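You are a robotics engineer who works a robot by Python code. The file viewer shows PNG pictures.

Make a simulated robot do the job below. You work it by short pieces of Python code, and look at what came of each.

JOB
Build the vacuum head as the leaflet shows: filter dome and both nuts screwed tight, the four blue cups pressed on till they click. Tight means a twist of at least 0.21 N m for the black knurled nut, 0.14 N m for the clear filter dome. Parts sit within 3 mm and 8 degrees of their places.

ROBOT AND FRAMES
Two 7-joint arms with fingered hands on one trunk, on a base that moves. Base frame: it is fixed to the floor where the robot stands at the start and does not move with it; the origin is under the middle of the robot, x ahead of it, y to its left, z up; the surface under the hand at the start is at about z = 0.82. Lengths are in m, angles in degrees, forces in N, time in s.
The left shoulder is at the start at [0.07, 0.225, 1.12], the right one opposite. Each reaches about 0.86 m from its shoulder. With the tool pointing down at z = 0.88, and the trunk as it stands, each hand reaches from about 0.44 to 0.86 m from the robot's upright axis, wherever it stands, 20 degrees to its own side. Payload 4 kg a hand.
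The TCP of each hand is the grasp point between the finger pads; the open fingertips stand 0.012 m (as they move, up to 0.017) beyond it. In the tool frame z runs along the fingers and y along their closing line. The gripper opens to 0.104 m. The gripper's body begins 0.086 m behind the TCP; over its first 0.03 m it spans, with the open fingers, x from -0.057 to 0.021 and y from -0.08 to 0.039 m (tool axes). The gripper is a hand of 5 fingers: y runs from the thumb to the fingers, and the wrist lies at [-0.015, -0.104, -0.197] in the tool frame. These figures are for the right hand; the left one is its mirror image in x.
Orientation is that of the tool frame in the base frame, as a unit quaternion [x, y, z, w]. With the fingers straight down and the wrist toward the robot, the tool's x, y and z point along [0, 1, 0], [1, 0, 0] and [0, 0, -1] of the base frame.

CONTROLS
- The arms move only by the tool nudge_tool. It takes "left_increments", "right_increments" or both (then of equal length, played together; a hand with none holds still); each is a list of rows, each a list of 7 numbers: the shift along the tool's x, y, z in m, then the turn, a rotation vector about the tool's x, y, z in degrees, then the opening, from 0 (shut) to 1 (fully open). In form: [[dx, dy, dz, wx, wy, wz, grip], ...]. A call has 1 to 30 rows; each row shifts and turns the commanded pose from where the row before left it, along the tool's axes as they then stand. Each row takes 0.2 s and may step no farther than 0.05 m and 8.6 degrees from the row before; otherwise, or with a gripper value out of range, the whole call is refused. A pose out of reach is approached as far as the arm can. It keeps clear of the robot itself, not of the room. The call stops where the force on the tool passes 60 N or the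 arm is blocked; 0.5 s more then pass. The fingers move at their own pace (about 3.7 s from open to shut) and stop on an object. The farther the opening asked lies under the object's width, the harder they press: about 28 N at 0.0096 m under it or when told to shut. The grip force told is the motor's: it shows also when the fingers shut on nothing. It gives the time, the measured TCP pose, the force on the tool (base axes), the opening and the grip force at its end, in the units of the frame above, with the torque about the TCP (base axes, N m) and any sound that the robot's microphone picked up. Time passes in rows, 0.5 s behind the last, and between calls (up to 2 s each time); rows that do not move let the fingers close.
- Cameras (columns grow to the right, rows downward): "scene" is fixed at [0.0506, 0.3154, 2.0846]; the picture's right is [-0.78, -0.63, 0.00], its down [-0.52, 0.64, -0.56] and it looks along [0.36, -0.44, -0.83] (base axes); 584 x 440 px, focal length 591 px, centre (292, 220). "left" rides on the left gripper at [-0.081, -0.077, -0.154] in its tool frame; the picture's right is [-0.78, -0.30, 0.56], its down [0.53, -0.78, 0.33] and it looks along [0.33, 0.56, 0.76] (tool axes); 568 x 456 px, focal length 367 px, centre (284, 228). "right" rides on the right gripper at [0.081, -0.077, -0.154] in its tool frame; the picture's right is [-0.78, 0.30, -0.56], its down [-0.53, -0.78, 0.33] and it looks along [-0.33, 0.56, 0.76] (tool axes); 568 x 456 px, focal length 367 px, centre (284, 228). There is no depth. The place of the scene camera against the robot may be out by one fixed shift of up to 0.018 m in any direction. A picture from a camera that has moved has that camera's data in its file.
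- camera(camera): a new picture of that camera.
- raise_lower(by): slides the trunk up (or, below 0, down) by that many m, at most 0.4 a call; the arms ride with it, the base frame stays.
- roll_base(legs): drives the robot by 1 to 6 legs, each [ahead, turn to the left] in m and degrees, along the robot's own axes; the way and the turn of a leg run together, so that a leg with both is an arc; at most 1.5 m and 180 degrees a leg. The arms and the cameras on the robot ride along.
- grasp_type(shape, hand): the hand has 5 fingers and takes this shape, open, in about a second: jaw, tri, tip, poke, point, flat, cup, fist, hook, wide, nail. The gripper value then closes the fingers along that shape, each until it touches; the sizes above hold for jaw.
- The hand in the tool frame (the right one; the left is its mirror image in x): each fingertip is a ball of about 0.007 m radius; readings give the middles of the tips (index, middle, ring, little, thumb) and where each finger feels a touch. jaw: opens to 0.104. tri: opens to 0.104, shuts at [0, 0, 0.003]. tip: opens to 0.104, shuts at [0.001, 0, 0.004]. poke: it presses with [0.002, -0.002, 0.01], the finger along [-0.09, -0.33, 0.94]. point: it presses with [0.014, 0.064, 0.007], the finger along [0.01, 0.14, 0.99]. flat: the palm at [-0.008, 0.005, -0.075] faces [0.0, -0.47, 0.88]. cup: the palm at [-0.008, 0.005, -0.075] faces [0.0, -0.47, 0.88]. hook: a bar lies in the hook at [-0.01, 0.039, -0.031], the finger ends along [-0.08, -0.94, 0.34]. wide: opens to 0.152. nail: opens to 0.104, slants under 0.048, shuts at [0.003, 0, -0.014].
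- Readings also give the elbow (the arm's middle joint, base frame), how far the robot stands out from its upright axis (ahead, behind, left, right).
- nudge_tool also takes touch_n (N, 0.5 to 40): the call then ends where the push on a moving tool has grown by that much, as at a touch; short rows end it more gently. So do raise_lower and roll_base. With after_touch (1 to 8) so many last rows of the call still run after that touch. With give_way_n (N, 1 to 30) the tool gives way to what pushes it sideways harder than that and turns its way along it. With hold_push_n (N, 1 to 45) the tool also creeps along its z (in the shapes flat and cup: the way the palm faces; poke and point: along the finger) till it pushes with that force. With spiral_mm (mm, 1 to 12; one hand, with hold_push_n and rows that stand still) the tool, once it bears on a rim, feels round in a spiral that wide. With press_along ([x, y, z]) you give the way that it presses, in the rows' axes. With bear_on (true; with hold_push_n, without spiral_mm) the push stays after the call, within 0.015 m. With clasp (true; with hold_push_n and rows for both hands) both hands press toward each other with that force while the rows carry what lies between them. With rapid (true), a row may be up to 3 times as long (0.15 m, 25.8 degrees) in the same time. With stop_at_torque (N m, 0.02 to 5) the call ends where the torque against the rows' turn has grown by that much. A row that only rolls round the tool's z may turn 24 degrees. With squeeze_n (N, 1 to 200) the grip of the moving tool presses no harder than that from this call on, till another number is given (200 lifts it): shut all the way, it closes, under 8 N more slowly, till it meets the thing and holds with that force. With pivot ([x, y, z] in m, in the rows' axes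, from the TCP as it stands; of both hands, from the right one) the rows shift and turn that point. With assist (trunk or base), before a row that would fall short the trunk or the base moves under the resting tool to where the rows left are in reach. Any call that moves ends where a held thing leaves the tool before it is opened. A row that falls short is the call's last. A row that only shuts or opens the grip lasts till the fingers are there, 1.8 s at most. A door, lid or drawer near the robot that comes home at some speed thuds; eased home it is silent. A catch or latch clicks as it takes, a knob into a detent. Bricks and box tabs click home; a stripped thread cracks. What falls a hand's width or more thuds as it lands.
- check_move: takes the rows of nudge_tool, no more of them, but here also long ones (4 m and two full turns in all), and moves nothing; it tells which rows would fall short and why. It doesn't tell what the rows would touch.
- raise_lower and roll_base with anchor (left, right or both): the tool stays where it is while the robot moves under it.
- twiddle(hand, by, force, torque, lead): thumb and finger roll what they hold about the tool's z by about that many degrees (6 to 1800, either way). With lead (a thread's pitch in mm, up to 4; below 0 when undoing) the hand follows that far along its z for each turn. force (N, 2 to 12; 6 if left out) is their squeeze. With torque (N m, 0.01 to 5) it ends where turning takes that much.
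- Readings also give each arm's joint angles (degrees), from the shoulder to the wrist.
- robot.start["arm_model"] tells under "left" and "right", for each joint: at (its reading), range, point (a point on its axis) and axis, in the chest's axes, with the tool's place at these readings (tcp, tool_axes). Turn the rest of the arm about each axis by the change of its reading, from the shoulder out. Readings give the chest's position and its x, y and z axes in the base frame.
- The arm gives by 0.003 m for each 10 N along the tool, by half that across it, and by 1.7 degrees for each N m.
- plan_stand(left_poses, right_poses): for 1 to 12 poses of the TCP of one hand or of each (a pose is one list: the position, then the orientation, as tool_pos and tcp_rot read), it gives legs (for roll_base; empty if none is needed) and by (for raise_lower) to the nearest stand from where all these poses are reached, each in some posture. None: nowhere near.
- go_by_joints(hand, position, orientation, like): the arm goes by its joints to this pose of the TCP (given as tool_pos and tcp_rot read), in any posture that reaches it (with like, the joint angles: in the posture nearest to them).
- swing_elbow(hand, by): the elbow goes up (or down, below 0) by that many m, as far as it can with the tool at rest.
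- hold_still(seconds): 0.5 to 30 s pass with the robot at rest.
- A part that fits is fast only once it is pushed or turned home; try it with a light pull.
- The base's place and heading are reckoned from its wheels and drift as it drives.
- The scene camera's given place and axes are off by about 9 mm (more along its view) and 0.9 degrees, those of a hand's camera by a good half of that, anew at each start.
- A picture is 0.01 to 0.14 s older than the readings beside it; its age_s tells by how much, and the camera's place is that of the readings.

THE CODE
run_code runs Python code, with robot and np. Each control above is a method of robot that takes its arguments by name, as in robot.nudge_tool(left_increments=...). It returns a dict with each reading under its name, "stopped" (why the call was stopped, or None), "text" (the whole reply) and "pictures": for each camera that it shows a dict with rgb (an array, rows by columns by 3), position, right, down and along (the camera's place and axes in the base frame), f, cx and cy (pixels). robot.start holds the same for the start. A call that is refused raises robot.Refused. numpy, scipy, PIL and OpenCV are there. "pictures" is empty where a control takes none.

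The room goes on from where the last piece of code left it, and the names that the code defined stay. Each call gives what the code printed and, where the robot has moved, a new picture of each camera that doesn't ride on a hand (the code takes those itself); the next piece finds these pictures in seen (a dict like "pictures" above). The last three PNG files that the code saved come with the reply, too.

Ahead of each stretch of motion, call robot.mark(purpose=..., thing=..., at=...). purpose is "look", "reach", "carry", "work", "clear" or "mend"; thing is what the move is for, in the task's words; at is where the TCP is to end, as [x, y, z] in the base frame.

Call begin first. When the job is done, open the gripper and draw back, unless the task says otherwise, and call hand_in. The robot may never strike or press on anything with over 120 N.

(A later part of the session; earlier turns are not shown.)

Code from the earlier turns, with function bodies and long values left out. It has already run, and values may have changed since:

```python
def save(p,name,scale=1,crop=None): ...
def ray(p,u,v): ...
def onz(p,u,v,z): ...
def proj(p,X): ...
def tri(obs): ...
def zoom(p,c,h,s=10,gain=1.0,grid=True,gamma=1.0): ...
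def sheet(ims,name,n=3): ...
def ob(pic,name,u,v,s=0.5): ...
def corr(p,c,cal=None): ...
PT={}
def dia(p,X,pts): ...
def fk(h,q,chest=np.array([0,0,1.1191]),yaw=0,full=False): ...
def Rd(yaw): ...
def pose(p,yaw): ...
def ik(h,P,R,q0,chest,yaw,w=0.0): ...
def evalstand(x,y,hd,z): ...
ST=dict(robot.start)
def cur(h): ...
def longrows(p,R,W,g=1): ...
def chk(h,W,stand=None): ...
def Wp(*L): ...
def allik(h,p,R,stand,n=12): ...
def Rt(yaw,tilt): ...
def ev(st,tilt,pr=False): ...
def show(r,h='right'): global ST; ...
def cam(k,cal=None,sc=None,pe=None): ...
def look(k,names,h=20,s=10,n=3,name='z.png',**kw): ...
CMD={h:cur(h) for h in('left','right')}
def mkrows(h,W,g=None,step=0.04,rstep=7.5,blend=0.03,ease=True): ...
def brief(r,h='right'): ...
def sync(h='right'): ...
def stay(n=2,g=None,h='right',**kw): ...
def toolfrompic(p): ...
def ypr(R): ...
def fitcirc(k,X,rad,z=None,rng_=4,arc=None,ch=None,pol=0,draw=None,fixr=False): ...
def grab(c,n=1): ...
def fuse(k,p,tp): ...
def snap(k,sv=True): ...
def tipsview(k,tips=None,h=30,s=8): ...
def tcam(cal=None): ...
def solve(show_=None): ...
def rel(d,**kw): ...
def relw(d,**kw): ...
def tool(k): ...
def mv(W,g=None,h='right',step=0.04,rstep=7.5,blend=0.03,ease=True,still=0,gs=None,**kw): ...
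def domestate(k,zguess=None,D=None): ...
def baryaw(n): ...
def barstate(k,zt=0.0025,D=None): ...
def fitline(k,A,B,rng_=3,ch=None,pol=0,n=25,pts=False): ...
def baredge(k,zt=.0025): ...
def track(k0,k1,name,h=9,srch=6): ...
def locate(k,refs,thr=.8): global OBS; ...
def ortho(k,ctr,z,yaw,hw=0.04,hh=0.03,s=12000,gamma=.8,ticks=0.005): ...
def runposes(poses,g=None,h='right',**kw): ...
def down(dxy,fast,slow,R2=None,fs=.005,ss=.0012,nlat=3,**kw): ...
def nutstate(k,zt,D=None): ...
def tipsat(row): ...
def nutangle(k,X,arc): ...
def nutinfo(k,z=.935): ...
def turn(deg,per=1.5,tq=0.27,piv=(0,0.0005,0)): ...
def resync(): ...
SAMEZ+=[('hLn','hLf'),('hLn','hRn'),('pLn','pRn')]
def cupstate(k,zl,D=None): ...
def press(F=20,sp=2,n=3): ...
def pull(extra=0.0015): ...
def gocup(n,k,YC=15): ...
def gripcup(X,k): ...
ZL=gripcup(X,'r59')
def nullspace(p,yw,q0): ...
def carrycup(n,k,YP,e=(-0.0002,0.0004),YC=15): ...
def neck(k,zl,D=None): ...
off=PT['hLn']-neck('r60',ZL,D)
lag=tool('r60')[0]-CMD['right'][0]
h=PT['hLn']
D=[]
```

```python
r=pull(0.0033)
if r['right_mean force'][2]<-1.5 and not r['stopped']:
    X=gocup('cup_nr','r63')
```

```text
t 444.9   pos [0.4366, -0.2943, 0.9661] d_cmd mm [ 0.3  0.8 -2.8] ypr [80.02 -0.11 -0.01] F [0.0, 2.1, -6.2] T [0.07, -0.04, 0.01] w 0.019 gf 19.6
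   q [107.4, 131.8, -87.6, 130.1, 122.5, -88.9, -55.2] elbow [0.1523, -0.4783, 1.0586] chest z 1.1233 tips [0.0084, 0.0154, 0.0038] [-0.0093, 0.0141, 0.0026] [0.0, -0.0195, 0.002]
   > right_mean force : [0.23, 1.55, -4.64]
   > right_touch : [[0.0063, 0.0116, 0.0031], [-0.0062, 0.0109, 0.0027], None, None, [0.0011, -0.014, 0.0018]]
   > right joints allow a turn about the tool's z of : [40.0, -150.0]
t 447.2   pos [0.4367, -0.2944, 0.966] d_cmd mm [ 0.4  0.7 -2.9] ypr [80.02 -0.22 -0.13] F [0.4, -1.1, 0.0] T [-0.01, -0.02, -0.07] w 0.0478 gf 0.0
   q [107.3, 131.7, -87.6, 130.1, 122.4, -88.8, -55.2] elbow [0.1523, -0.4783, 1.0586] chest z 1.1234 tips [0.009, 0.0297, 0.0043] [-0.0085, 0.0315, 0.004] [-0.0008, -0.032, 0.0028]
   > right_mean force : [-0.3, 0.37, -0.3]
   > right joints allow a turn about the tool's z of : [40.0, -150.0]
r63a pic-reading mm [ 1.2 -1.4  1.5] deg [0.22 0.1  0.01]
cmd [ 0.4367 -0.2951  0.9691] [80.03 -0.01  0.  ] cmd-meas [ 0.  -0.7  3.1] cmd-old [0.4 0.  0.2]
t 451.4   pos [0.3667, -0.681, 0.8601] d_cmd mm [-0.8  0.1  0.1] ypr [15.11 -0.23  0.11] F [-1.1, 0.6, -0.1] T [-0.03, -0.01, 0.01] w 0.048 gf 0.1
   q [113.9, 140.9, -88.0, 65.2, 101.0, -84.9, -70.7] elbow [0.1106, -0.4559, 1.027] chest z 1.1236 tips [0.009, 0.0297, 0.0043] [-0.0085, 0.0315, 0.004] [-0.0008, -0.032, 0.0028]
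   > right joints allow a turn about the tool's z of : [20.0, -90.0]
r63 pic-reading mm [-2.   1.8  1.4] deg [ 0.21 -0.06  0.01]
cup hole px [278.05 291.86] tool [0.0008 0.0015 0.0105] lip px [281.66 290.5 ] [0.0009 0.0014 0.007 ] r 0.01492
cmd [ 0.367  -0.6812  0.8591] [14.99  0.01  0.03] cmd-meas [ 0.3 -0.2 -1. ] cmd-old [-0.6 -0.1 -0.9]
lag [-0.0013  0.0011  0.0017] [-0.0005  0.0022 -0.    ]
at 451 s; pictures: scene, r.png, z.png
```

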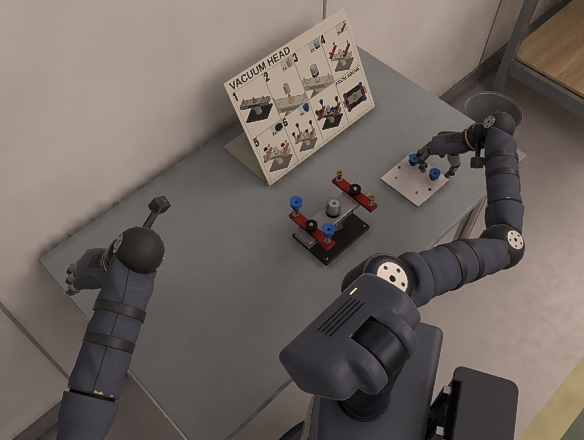

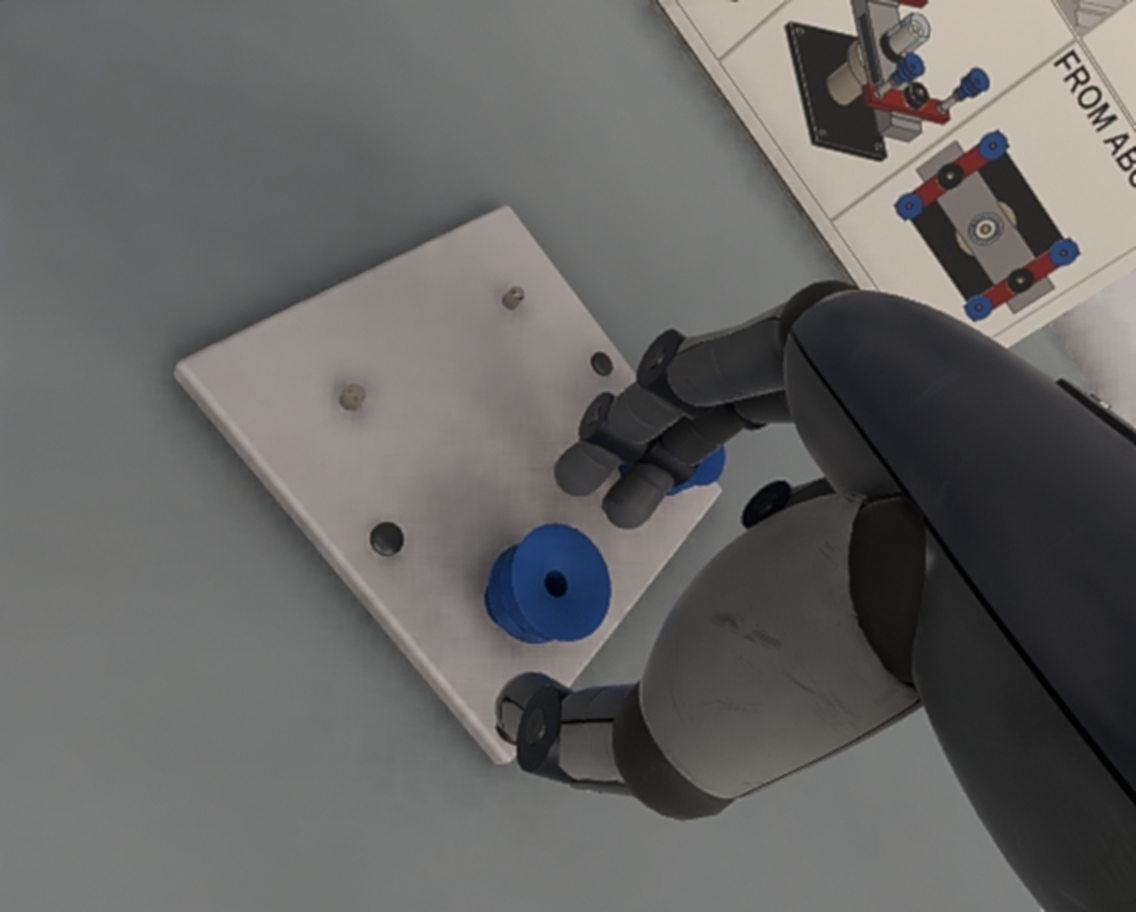

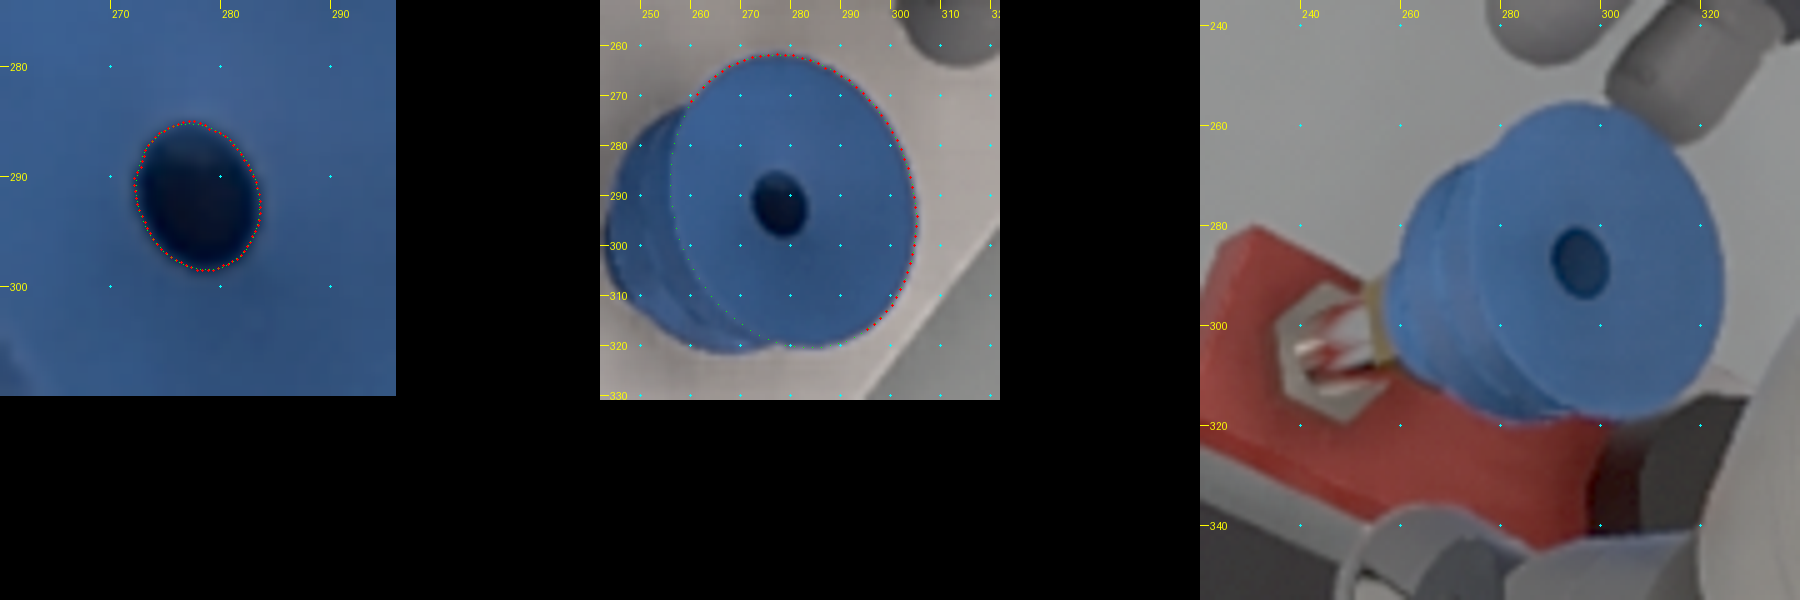

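```python
ZL=gripcup(X,'r63');print(ZL)
PT['hRf']=np.array([*(PT['hRn']+(PT['studR']-PT['hRn'])/np.linalg.norm((PT['studR']-PT['hRn'])[:2])*.1037)[:2],.95]);print(PT['hRf'])
if abs(ST['right_width']-.019)<.003:
    carrycup('hRf','r64',55,e=(0.0003,-0.0005))
    look('r64',['hRf','hRn','studR','scrR','scrL','cNR'],h=25,s=8,gamma=.7,n=3)
```

```text
t 452.8   pos [0.368, -0.6789, 0.8449] d_cmd mm [ 0.2  0.7 -0.3] ypr [14.95 -0.23  0.11] F [-0.2, -0.4, 0.2] T [0.0, -0.02, -0.05] w 0.048 gf 0.0
   q [115.3, 141.2, -89.7, 65.0, 100.4, -83.8, -71.4] elbow [0.113, -0.4566, 1.0163] chest z 1.1236 tips [0.009, 0.0297, 0.0043] [-0.0085, 0.0315, 0.004] [-0.0008, -0.032, 0.0028]
   > right joints allow a turn about the tool's z of : [10.0, -90.0]
t 455.1   pos [0.3679, -0.6789, 0.845] d_cmd mm [ 0.1  0.7 -0.2] ypr [15.11 -0.23  0.11] F [0.1, -0.7, -0.2] T [0.0, -0.02, -0.02] w 0.0198 gf 10.9
   q [115.3, 141.2, -89.7, 65.0, 100.4, -83.8, -71.4] elbow [0.113, -0.4566, 1.0163] chest z 1.1236 tips [0.0086, 0.0153, 0.0036] [-0.0083, 0.0148, 0.0029] [-0.0015, -0.0215, 0.0031]
   > right_mean force : [0.03, 0.15, 0.14]
   > right_touch : [[0.0052, 0.0118, 0.0036], [-0.0063, 0.0099, 0.0033], None, None, [-0.0001, -0.0145, 0.0016]]
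   > right joints allow a turn about the tool's z of : [10.0, -90.0]
r63b pic-reading mm [-0.2 -0.6  1.7] deg [ 0.16 -0.12 -0.02]
cup hole px [294.88 290.38] tool [ 0.     -0.0008 -0.0045] lip px [298.67 288.8 ] [ 0.0003 -0.0009 -0.008 ] r 0.01506
-0.007974629979109582
[ 0.522  -0.4554  0.95  ]
t 458.8   pos [0.5242, -0.4553, 0.9974] d_cmd mm [ 1.7 -0.1 -0.6] ypr [54.98 -0.14  0.07] F [-0.9, 0.3, -0.2] T [0.01, 0.01, 0.01] w 0.019 gf 14.1
   q [104.3, 123.9, -81.2, 96.6, 116.3, -92.0, -55.9] elbow [0.1908, -0.4934, 1.0838] chest z 1.1236 tips [0.0086, 0.0153, 0.0036] [-0.0076, 0.0152, 0.0029] [-0.0003, -0.0202, 0.0032]
   > right_touch : [[0.007, 0.0103, 0.0037], [-0.0066, 0.0109, 0.0031], None, None, [0.0002, -0.0155, 0.0025]]
   > right joints allow a turn about the tool's z of : [250.0, -120.0]
r64 pic-reading mm [-1.4 -0.8  1.7] deg [ 0.27  0.04 -0.  ]
cup hole px [295.32 289.81] tool [-0.0001 -0.0004 -0.0045] lip px [299.15 288.17] [ 0.0002 -0.0005 -0.008 ] r 0.01502
offset [ -1.386    0.666  -52.7179]
hRf [240.9 307.8] origin 216 283
hRn [ 26.2 313.5] origin 1 289
studR [143.8 314.3] origin 119 289
scrR [ 29.4 330.7] origin 4 306
scrL [ 51.  157.8] origin 26 133
cNR [ 80.6 381.2] origin 56 356
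at 459 s; pictures: scene, r.png, z.png
```

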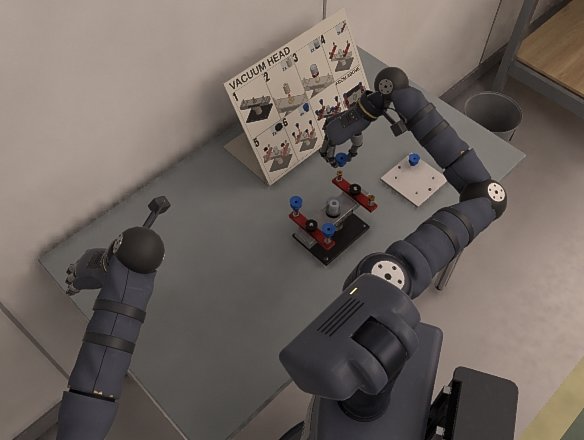

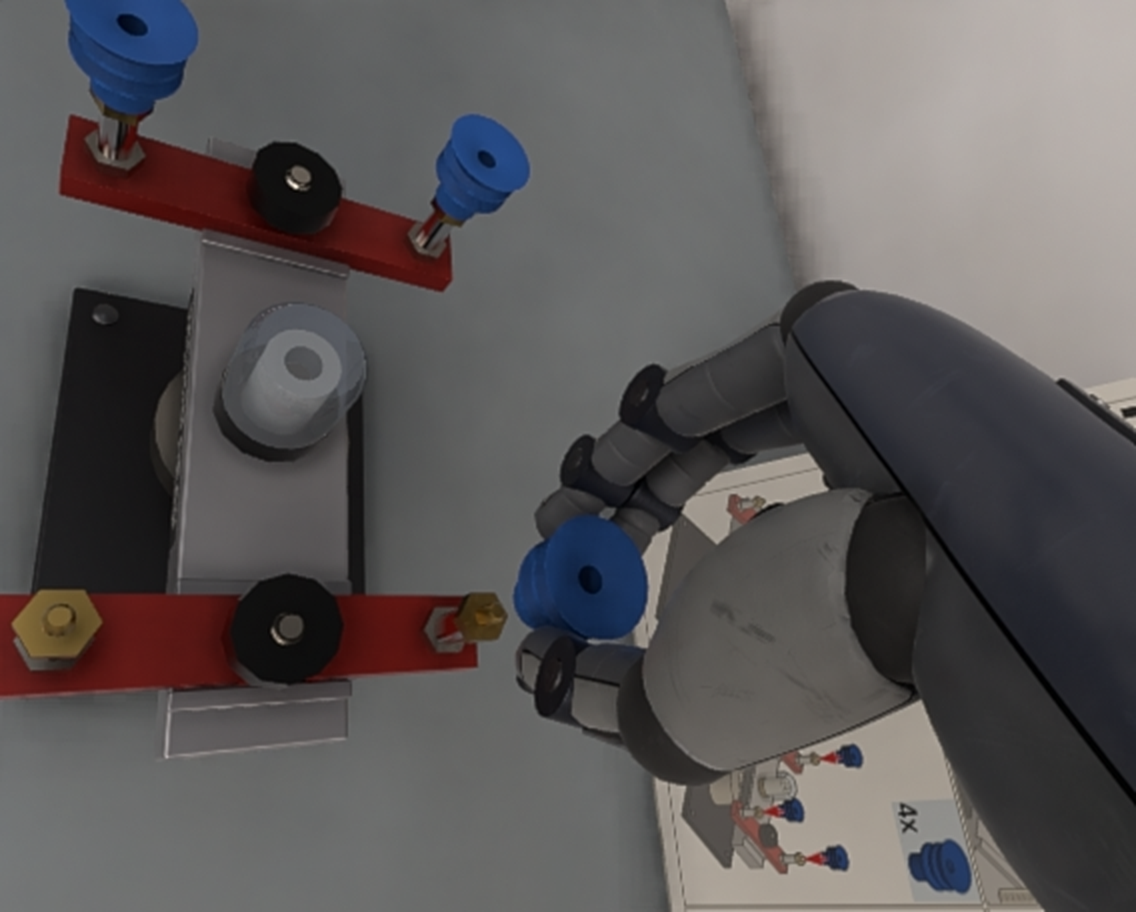

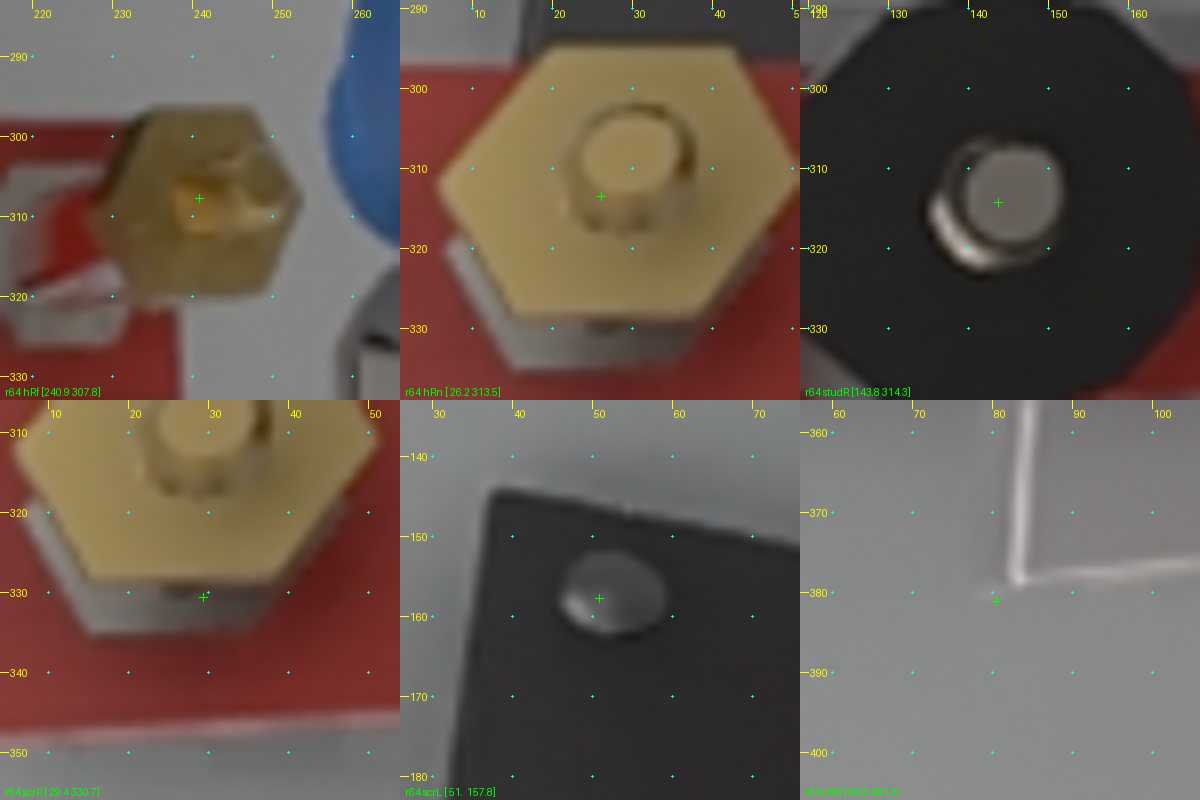

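```python
for o in [('hRf',241.9,308.2),('hRn',28.9,311.2),('studR',145.7,313),('scrL',52.7,157),('cNR',82.8,378.8)]: ob('r64',*o)
SAMEZ+=[('hLn','hRf')];solve(['hRf','hRn','studR','hLn','hLf'])
def setcup(n,k0,k1,lm):
    D=[];off=PT[n]-neck(k0,ZL,D);print('offset',off*1000)
    CMD['right']=resync();lag=tool(k0)[0]-CMD['right'][0];print('lag',lag)
    r=down(off[:2]+.5*lag[:2],.015,.013,fs=.003,ss=.001,touch_n=4,squeeze_n=20);snap(k1,False)
    locate(k1,[(k0,lm)]);o=(PT[n]-neck(k1,ZL,D));print('offset',o*1000);cupstate(k1,ZL)
    sheet(D+look(k1,[n],h=40,s=7,gamma=.6,name=None),'z.png');return o
o=setcup('hRf','r64','r65',['hRn','studR','scrL','cNR'])
```

```text
right [-3.4182  4.9285  6.1471] [0.1495 0.1026 0.0077] [0.3089 0.3228 0.4398] cost 53.868579169291024 212 {0: array([-0.0001,  0.0007, -0.0091])}
hRf [ 0.5216 -0.4564  0.95  ] [0.5 0.4 0.5]
hRn [ 0.4189 -0.4439  0.9499] [0.3 0.3 0.5]
studR [ 0.4707 -0.4498  0.9371] [0.3 0.3 0.6]
hLn [ 0.4364 -0.2953  0.95  ] [0.2 0.2 0.5]
hLf [ 0.5392 -0.3081  0.95  ] [0.5 0.4 0.5]
r64 neck px [270.07 299.79] tool [ 0.0001 -0.0012  0.0177]
offset [ -0.3572   0.8185 -30.372 ]
cmd [ 0.5227 -0.4555  0.9982] [55.03 -0.01 -0.02] cmd-meas [-1.5 -0.2  0.8] cmd-old [ 0.2 -0.4  0.2]
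lag [-0.     -0.0008 -0.0001]
t 462.7   pos [0.5227, -0.453, 0.9708] d_cmd mm [0.4 2.1 0.6] ypr [54.98 -0.14  0.07] F [-1.2, -0.5, 1.0] T [-0.01, 0.0, 0.0] w 0.018 gf 20.2
   q [104.8, 125.4, -85.9, 97.9, 115.7, -88.2, -58.0] elbow [0.1833, -0.4878, 1.0791] chest z 1.1236 tips [0.008, 0.0143, 0.0042] [-0.0093, 0.0139, 0.0031] [-0.0003, -0.0202, 0.0032]
   > right_touch : [[0.007, 0.0111, 0.0035], [-0.0068, 0.0101, 0.0028], None, None, [-0.0007, -0.015, 0.0024]]
   > right joints allow a turn about the tool's z of : [210.0, -120.0]
r65 pic-reading mm [ 0.2 -1.1  1.5] deg [ 0.25 -0.01  0.01]
hRn [ 0.5 -2.5] 0.94; studR [ 0.25 -1.75] 0.93; scrL [ 0.75 -1.25] 0.97; cNR [ 0.5  -2.25] 0.95; 
 r65 tool [ 0.5226 -0.4543  0.9714] [55.01 -0.07 -0.03] cost 1.4 d_cmd [0.3 0.8 1.3]
r65 neck px [269.63 300.61] tool [ 0.0001 -0.0017  0.0177]
offset [ 0.0248 -0.7611 -3.7338]
cup hole px [295.98 289.77] tool [-0.0004 -0.0002 -0.0045] lip px [299.83 288.47] [-0.0002 -0.0004 -0.008 ] r 0.0152
hRf [266.2 303.3] origin 226 263
at 463 s; pictures: scene, z.png
```

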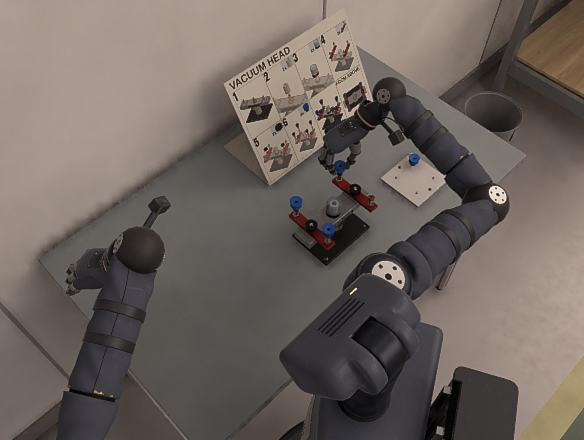

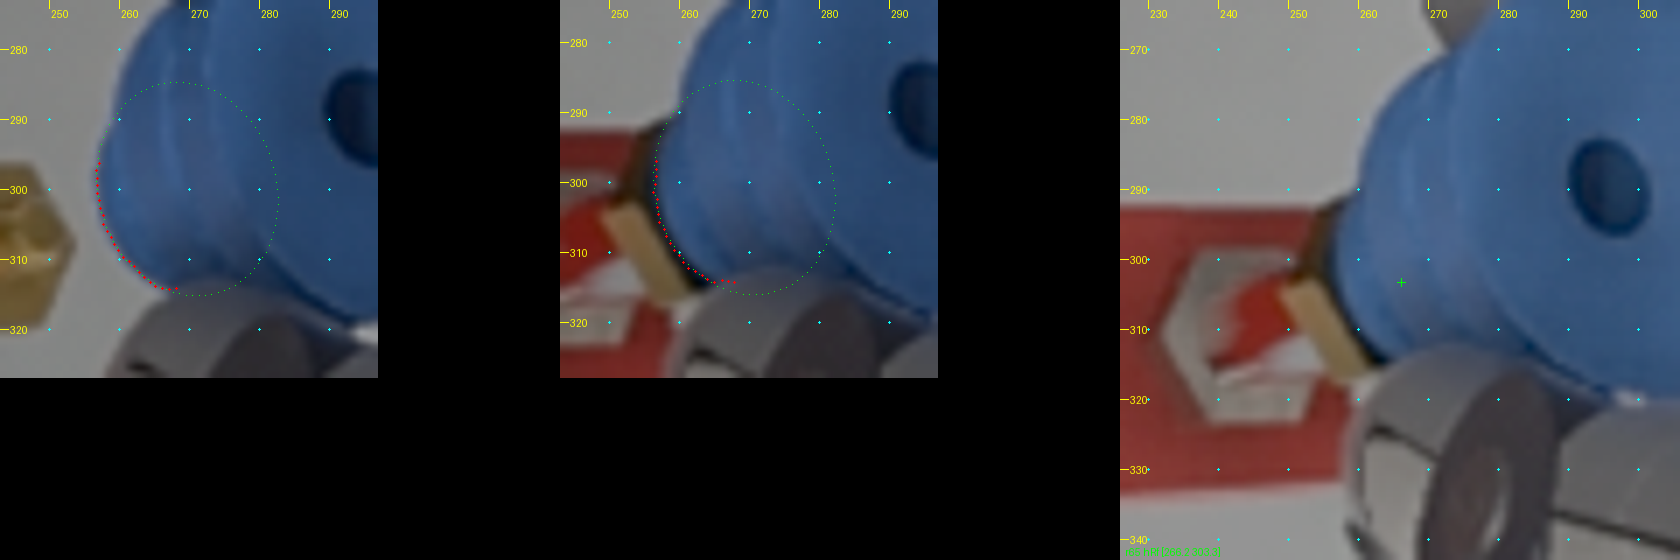

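```python
h=PT['hRf'];robot.mark(purpose='work',thing='blue cup',at=[h[0],h[1],0.968])
r=press(18,0,n=8)
if 'snap' in str(r.get('heard','')):
    r=pull(0.003)
    if r['right_mean force'][2]<-1.5 and not r['stopped']:
        PT['cup_fr']=PT['cup_fr']+[0,0.0012,0]
        X=gocup('cup_fr','r66')
```

```text
t 464.4   pos [0.5227, -0.4541, 0.9659] d_cmd mm [ 0.4  1.  -4.3] ypr [54.83 -0.58 -0.06] F [-0.4, -3.5, 16.7] T [-0.07, 0.03, -0.01] w 0.0179 gf 20.1
   q [104.9, 125.7, -87.0, 97.8, 115.6, -87.0, -58.8] elbow [0.1828, -0.4894, 1.0806] chest z 1.1216 tips [0.0093, 0.0131, 0.0044] [-0.009, 0.0123, 0.0034] [-0.0013, -0.0202, 0.0029]
   > right_mean force : [0.51, -3.34, 13.71]
   > right_touch : [[0.0063, 0.0106, 0.0028], [-0.0069, 0.0096, 0.0023], None, None, [-0.0002, -0.0158, 0.0021]]
   > right joints allow a turn about the tool's z of : [210.0, -130.0]
   > heard : snap
cmd [ 0.5226 -0.4541  0.9574] [55.04 -0.01 -0.01] cmd-meas [-0.1 -0.  -8.5] cmd-old [  0.3   1.  -12.8]
t 465.5   pos [0.5238, -0.4538, 0.9666] d_cmd mm [ 1.1  0.3 -2.3] ypr [54.83  0.07  0.14] F [-0.9, -2.7, -5.8] T [0.03, -0.02, -0.01] w 0.0174 gf 19.8
   q [104.4, 125.5, -86.2, 97.9, 115.8, -87.7, -58.2] elbow [0.1836, -0.4913, 1.0791] chest z 1.1227 tips [0.0092, 0.0139, 0.0046] [-0.0089, 0.0147, 0.003] [-0.0013, -0.0202, 0.0029]
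   > right_mean force : [-0.45, -1.51, -4.56]
   > right_touch : [[0.0059, 0.01, 0.0029], [-0.0066, 0.0106, 0.0025], None, None, [0.0007, -0.0156, 0.0028]]
   > right joints allow a turn about the tool's z of : [210.0, -120.0]
t 468.1   pos [0.5222, -0.4533, 0.9678] d_cmd mm [-0.5  0.8 -1.1] ypr [54.98  0.   -0.  ] F [0.1, -0.6, 0.4] T [0.01, 0.0, 0.02] w 0.0464 gf 0.2
   q [104.5, 125.6, -86.3, 98.0, 115.9, -87.6, -58.3] elbow [0.1836, -0.4913, 1.0791] chest z 1.124 tips [0.0092, 0.0298, 0.0045] [-0.0078, 0.0307, 0.0042] [0.0001, -0.0318, 0.0038]
   > right_mean force : [0.29, -0.33, -0.74]
   > right joints allow a turn about the tool's z of : [210.0, -120.0]
r66a pic-reading mm [ 0.7 -1.3  1.4] deg [ 0.23 -0.09  0.09]
cmd [ 0.5225 -0.4543  0.9692] [55.02 -0.02 -0.03] cmd-meas [ 0.3 -1.   1.4] cmd-old [-0.2 -0.2  0.3]
t 471.5   pos [0.4377, -0.6877, 0.8584] d_cmd mm [ 1.   0.1 -1.6] ypr [14.95 -0.05  0.25] F [0.3, 0.1, 0.9] T [0.01, 0.01, -0.01] w 0.0464 gf 0.0
   q [112.6, 131.5, -93.8, 59.5, 104.6, -78.9, -67.9] elbow [0.1606, -0.4776, 1.0433] chest z 1.1235 tips [0.0092, 0.0298, 0.0045] [-0.0078, 0.0307, 0.0042] [0.0001, -0.0318, 0.0038]
   > right joints allow a turn about the tool's z of : [220.0, -40.0]
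r66 pic-reading mm [-1.   0.9  0.4] deg [0.23 0.04 0.08]
cup hole px [281.59 296.26] tool [-0.0008 -0.0007  0.0083] lip px [285.34 294.78] [-0.0007 -0.0007  0.0048] r 0.01483
cmd [ 0.4372 -0.6881  0.8603] [15.02  0.   -0.  ] cmd-meas [-0.5 -0.4  1.9] cmd-old [ 0.4 -0.3  0.3]
lag [-0.      0.0009 -0.0017] [-0.     -0.0003 -0.0001]
at 472 s; pictures: scene, r.png, z.png
```

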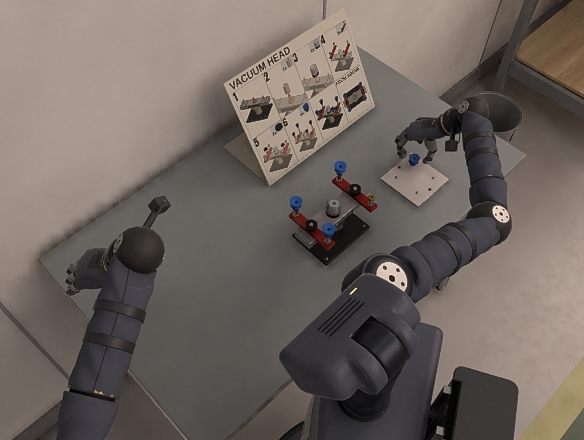

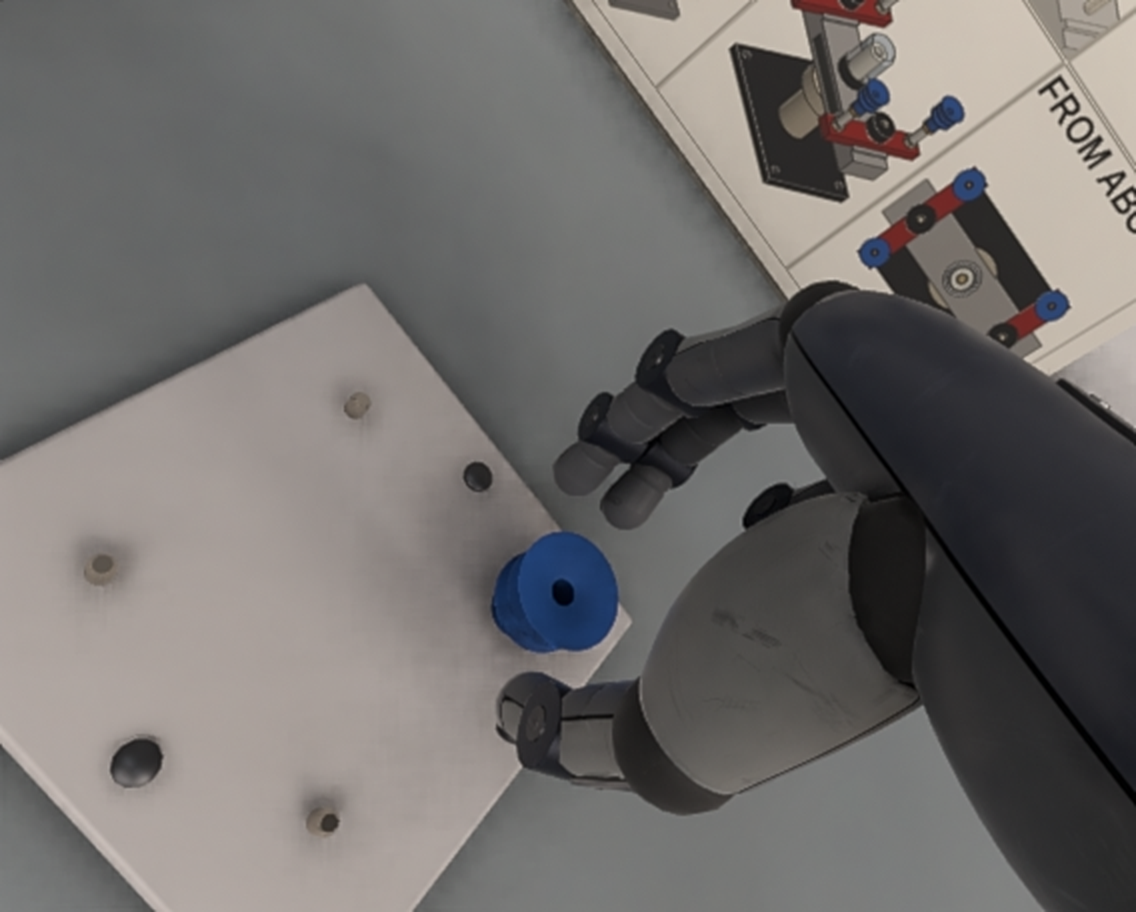

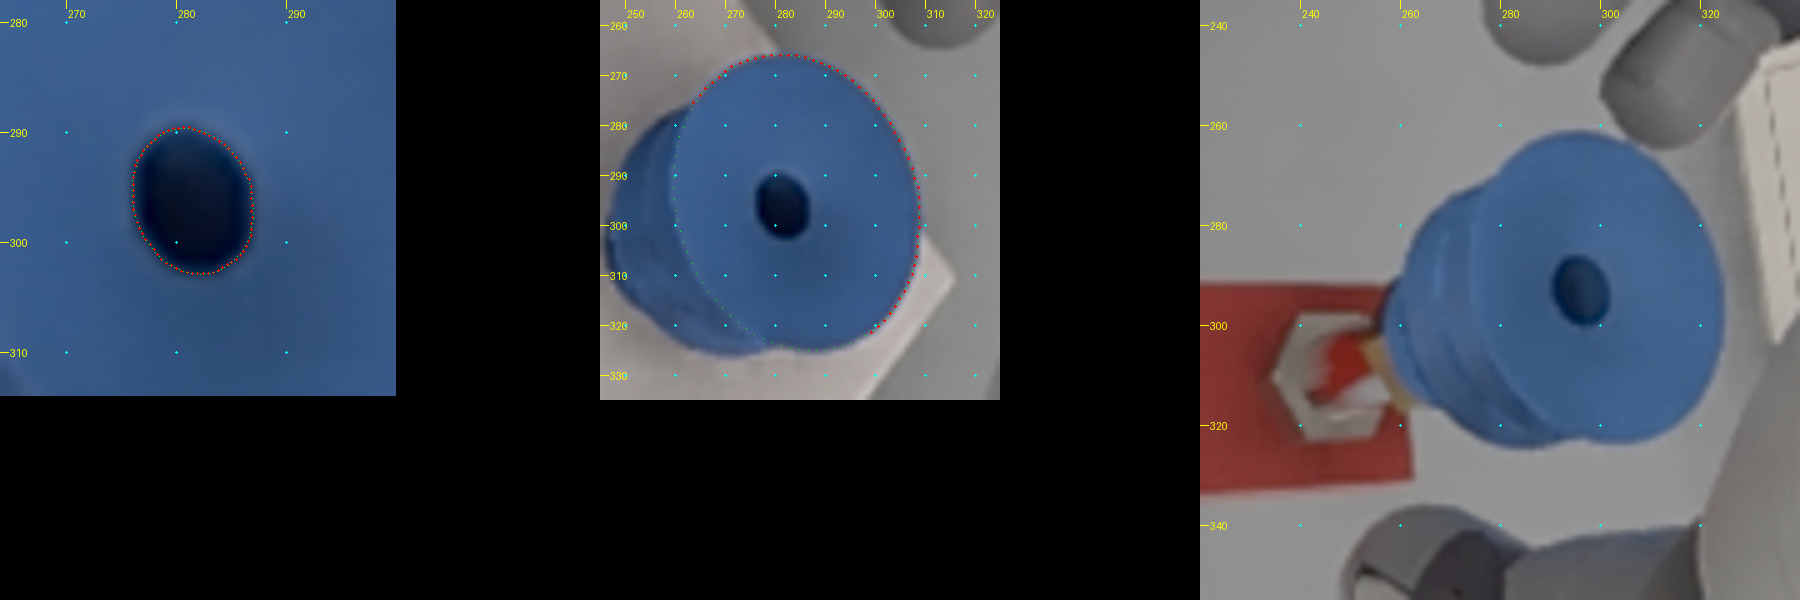

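```python
ZL=gripcup(X,'r66');print(ZL)
if abs(ST['right_width']-.019)<.003:
    carrycup('hRn','r67',65,e=(0.0001,-0.001))
    look('r67',['hRn','scrR','scrL','cNR','studL'],h=25,s=8,gamma=.7,n=3)
```

```text
t 472.9   pos [0.4369, -0.6892, 0.8451] d_cmd mm [ 0.1 -0.5 -2.1] ypr [14.95 -0.05  0.25] F [-0.5, 1.0, 0.1] T [0.0, -0.02, 0.02] w 0.0464 gf 0.0
   q [114.1, 131.4, -95.7, 58.4, 104.4, -78.1, -69.1] elbow [0.1601, -0.4764, 1.0364] chest z 1.1235 tips [0.0092, 0.0298, 0.0045] [-0.0078, 0.0307, 0.0042] [0.0001, -0.0318, 0.0038]
   > right joints allow a turn about the tool's z of : [220.0, -40.0]
t 475.0   pos [0.4365, -0.6894, 0.8451] d_cmd mm [-0.3 -0.7 -2.1] ypr [14.95 -0.05  0.25] F [-1.1, 0.8, 0.1] T [-0.02, -0.03, 0.01] w 0.0206 gf 13.6
   q [114.1, 131.4, -95.7, 58.4, 104.3, -78.1, -69.1] elbow [0.1601, -0.4764, 1.0364] chest z 1.1235 tips [0.0094, 0.0168, 0.004] [-0.0095, 0.0159, 0.0024] [-0.0012, -0.0182, 0.0028]
   > right_mean force : [-0.18, -0.03, -0.05]
   > right_touch : [[0.0072, 0.0132, 0.0027], [-0.0058, 0.0121, 0.0027], None, None, [0.0009, -0.0137, 0.0012]]
   > right joints allow a turn about the tool's z of : [220.0, -40.0]
r66b pic-reading mm [2.1 1.4 1. ] deg [ 0.17 -0.01  0.12]
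cup hole px [296.57 285.69] tool [ 0.0001  0.0018 -0.0047] lip px [300.12 284.39] [ 0.0004  0.0014 -0.0082] r 0.01518
-0.008216807270159499
t 478.5   pos [0.4193, -0.4433, 0.9961] d_cmd mm [-0.1 -0.2 -1.9] ypr [64.82  0.07 -0.34] F [-0.3, 0.0, 0.3] T [0.02, 0.01, 0.01] w 0.0205 gf 14.2
   q [105.0, 137.9, -77.5, 107.5, 122.0, -101.8, -64.3] elbow [0.1166, -0.4669, 1.0679] chest z 1.1235 tips [0.0094, 0.0168, 0.004] [-0.0095, 0.0159, 0.0024] [-0.0012, -0.0182, 0.0028]
   > right_touch : [[0.007, 0.0127, 0.0028], [-0.0061, 0.0117, 0.0025], None, None, [0.0003, -0.0131, 0.0022]]
   > right joints allow a turn about the tool's z of : [120.0, -120.0]
r67 pic-reading mm [-1.4  0.8  1.8] deg [0.04 0.01 0.02]
cup hole px [296.76 285.5 ] tool [ 0.      0.0019 -0.0047] lip px [300.16 284.42] [ 0.0004  0.0014 -0.0082] r 0.01527
offset [ -0.5112  -2.7777 -51.7954]
hRn [244.9 308.8] origin 220 284
scrR [182.6 324.2] origin 158 299
scrL [203.9 186.3] origin 179 161
cNR [248.5 368.7] origin 224 344
studL [306.3 146. ] origin 281 121
at 478 s; pictures: scene, r.png, z.png
```

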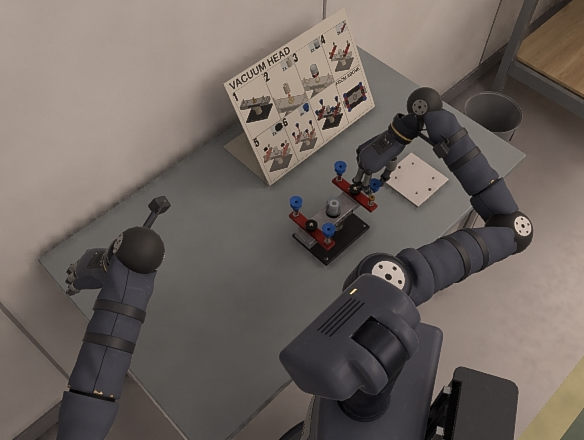

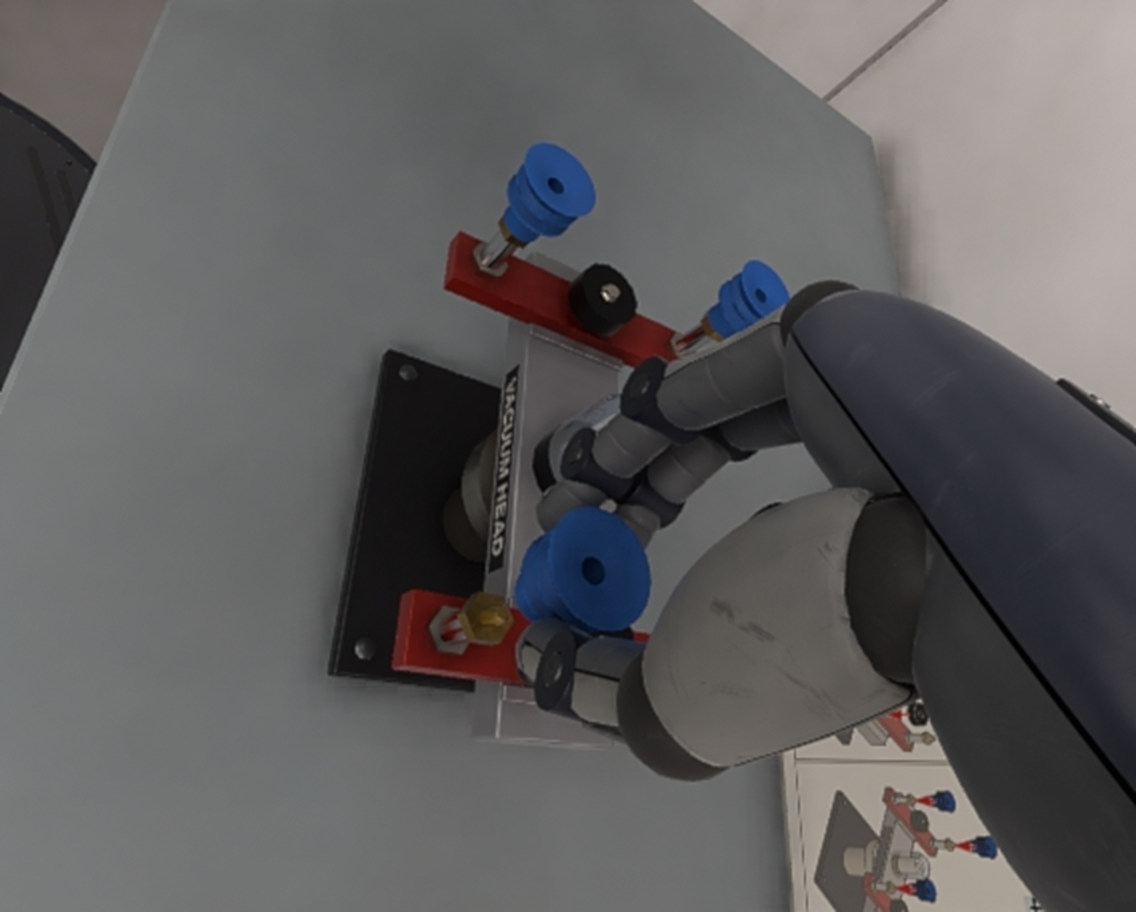

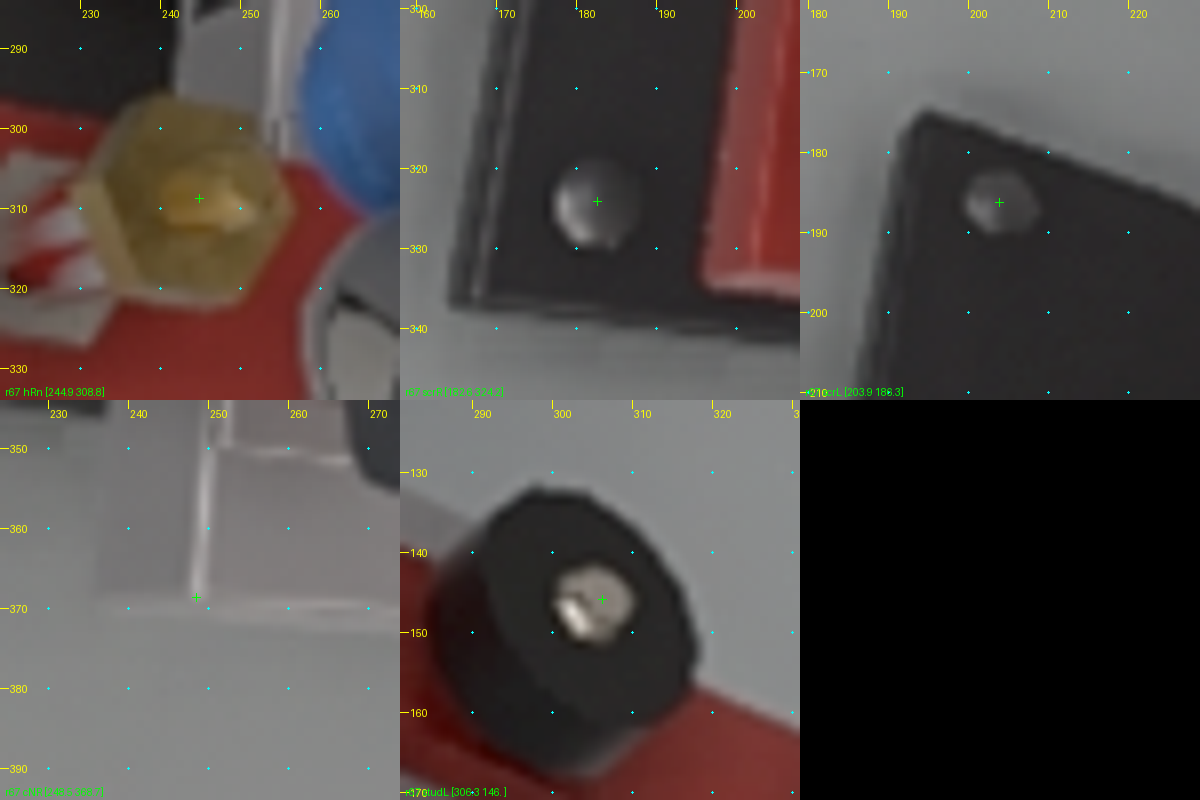

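```python
for o in [('hRn',245,309),('scrR',182.6,324.3),('scrL',204.2,186.4),('cNR',248.3,369.2),('studL',306.6,145.8)]: ob('r67',*o)
locate('r67',[])
o=setcup('hRn','r67','r68',['scrR','studL','scrL','cNR'])
```

```text
r67 tool [ 0.4187 -0.4427  0.9968] [64.84  0.09 -0.35] cost 0.6 d_cmd [-0.7  0.3 -1.2]
r67 neck px [270.52 296.98] tool [0.0005 0.0002 0.0175]
offset [  0.5887  -1.5051 -29.4064]
cmd [ 0.419  -0.4426  0.9969] [64.96  0.01 -0.01] cmd-meas [-0.3  0.7  0.8] cmd-old [-0.4  0.4 -1.1]
lag [-0.0003 -0.0001 -0.0001]
t 482.4   pos [0.4202, -0.4452, 0.9686] d_cmd mm [ 0.8 -1.  -0.3] ypr [64.82  0.16 -0.2 ] F [0.5, 0.6, -0.9] T [-0.02, 0.0, -0.01] w 0.0197 gf 14.2
   q [106.2, 139.4, -82.4, 108.0, 119.6, -99.2, -67.1] elbow [0.1094, -0.4644, 1.0578] chest z 1.1235 tips [0.0093, 0.0159, 0.004] [-0.0082, 0.0153, 0.0031] [-0.0001, -0.0188, 0.0032]
   > right_touch : [[0.0078, 0.0121, 0.0028], [-0.006, 0.0106, 0.0023], None, None, [0.0011, -0.0141, 0.0018]]
   > right joints allow a turn about the tool's z of : [50.0, -120.0]
r68 pic-reading mm [-1.5  1.   1.9] deg [ 0.08 -0.   -0.07]
scrR [-0.5   0.75] 0.96; studL [0.   0.25] 0.97; scrL [0.  0.5] 0.98; cNR [-0.75  1.75] 0.91; 
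 r68 tool [ 0.4199 -0.444   0.9693] [64.88  0.17 -0.22] cost 2.5 d_cmd [0.5 0.2 0.4]
r68 neck px [269.63 297.68] tool [ 0.0008 -0.0004  0.0175]
offset [-0.0305  0.1035 -1.9   ]
cup hole px [296.63 287.03] tool [-0.0002  0.0012 -0.0047] lip px [300.19 286.43] [ 0.      0.0005 -0.0082] r 0.01538
hRn [267.7 298.2] origin 228 258
at 482 s; pictures: scene, z.png
```

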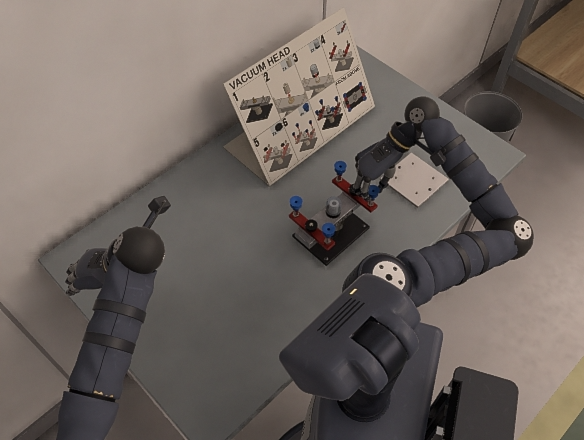

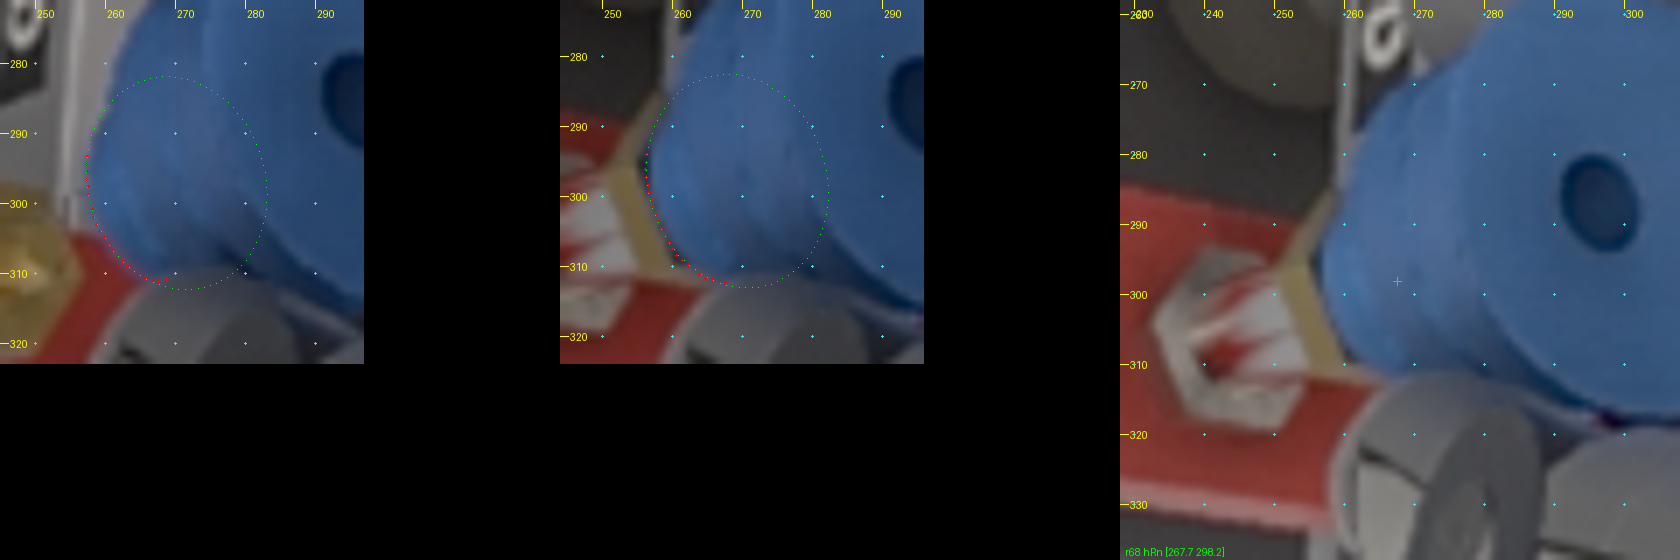

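```python
h=PT['hRn'];robot.mark(purpose='work',thing='blue cup',at=[h[0],h[1],0.967])
r=press(18,0,n=7)
if 'snap' in str(r.get('heard','')): r=pull(0.003)
tc=tcam()
for P_,y in(([.47,-.52,1.09],45),([.48,-.52,1.09],35),([.46,-.50,1.10],30),([.49,-.50,1.10],40)):
    print(P_,y,[proj(tc,Rd(y).T@(PT[n]+[0,0,.026]-P_)).round(0) for n in('hLn','hLf','hRn','hRf')],chk('right',Wp([*h[:2],1.03,65],[*P_,y])).split('\n')[0][:80])
```

```text
t 484.1   pos [0.4184, -0.4425, 0.9646] d_cmd mm [-1.   1.7 -4.3] ypr [64.82 -0.26 -0.41] F [-2.1, -2.7, 18.2] T [-0.06, 0.02, 0.04] w 0.0197 gf 19.5
   q [106.5, 139.7, -83.5, 108.1, 119.1, -98.4, -67.9] elbow [0.1087, -0.4623, 1.0556] chest z 1.1221 tips [0.0083, 0.0151, 0.0038] [-0.009, 0.0137, 0.0021] [-0.001, -0.0199, 0.0031]
   > right_mean force : [-0.81, -1.36, 13.22]
   > right_touch : [[0.0061, 0.0112, 0.0016], [-0.0074, 0.0109, 0.0019], None, None, [0.0004, -0.0142, 0.0018]]
   > right joints allow a turn about the tool's z of : [40.0, -120.0]
   > heard : snap
cmd [ 0.4196 -0.444   0.9571] [64.98  0.01 -0.  ] cmd-meas [ 1.2 -1.5 -7.5] cmd-old [  0.2   0.2 -11.8]
t 485.1   pos [0.4181, -0.4436, 0.9654] d_cmd mm [-0.9 -0.3 -2.2] ypr [64.93  0.16 -0.2 ] F [0.9, -0.4, -3.5] T [0.0, -0.01, 0.02] w 0.0186 gf 20.4
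   q [106.1, 139.8, -82.8, 108.3, 119.6, -98.8, -67.4] elbow [0.1032, -0.4599, 1.0589] chest z 1.1215 tips [0.0083, 0.0168, 0.0042] [-0.0089, 0.0156, 0.0024] [-0.001, -0.0199, 0.0031]
   > right_mean force : [0.62, -1.18, -3.07]
   > right_touch : [[0.0065, 0.0117, 0.004], [-0.0063, 0.0118, 0.0026], None, None, [0.0004, -0.0134, 0.002]]
   > right joints allow a turn about the tool's z of : [50.0, -120.0]
[0.47, -0.52, 1.09] 45 [array([72., 54.]), array([198.,  80.]), array([ 97., 239.]), array([233., 230.])] every row is in reach
[0.48, -0.52, 1.09] 35 [array([-4., 58.]), array([145.,  68.]), array([ 64., 263.]), array([207., 227.])] every row is in reach
[0.46, -0.5, 1.1] 30 [array([14., 96.]), array([152.,  89.]), array([102., 290.]), array([226., 241.])] every row is in reach
[0.49, -0.5, 1.1] 40 [array([20., 87.]), array([162., 100.]), array([ 64., 290.]), array([209., 259.])] every row is in reach
at 485 s; pictures: scene
```

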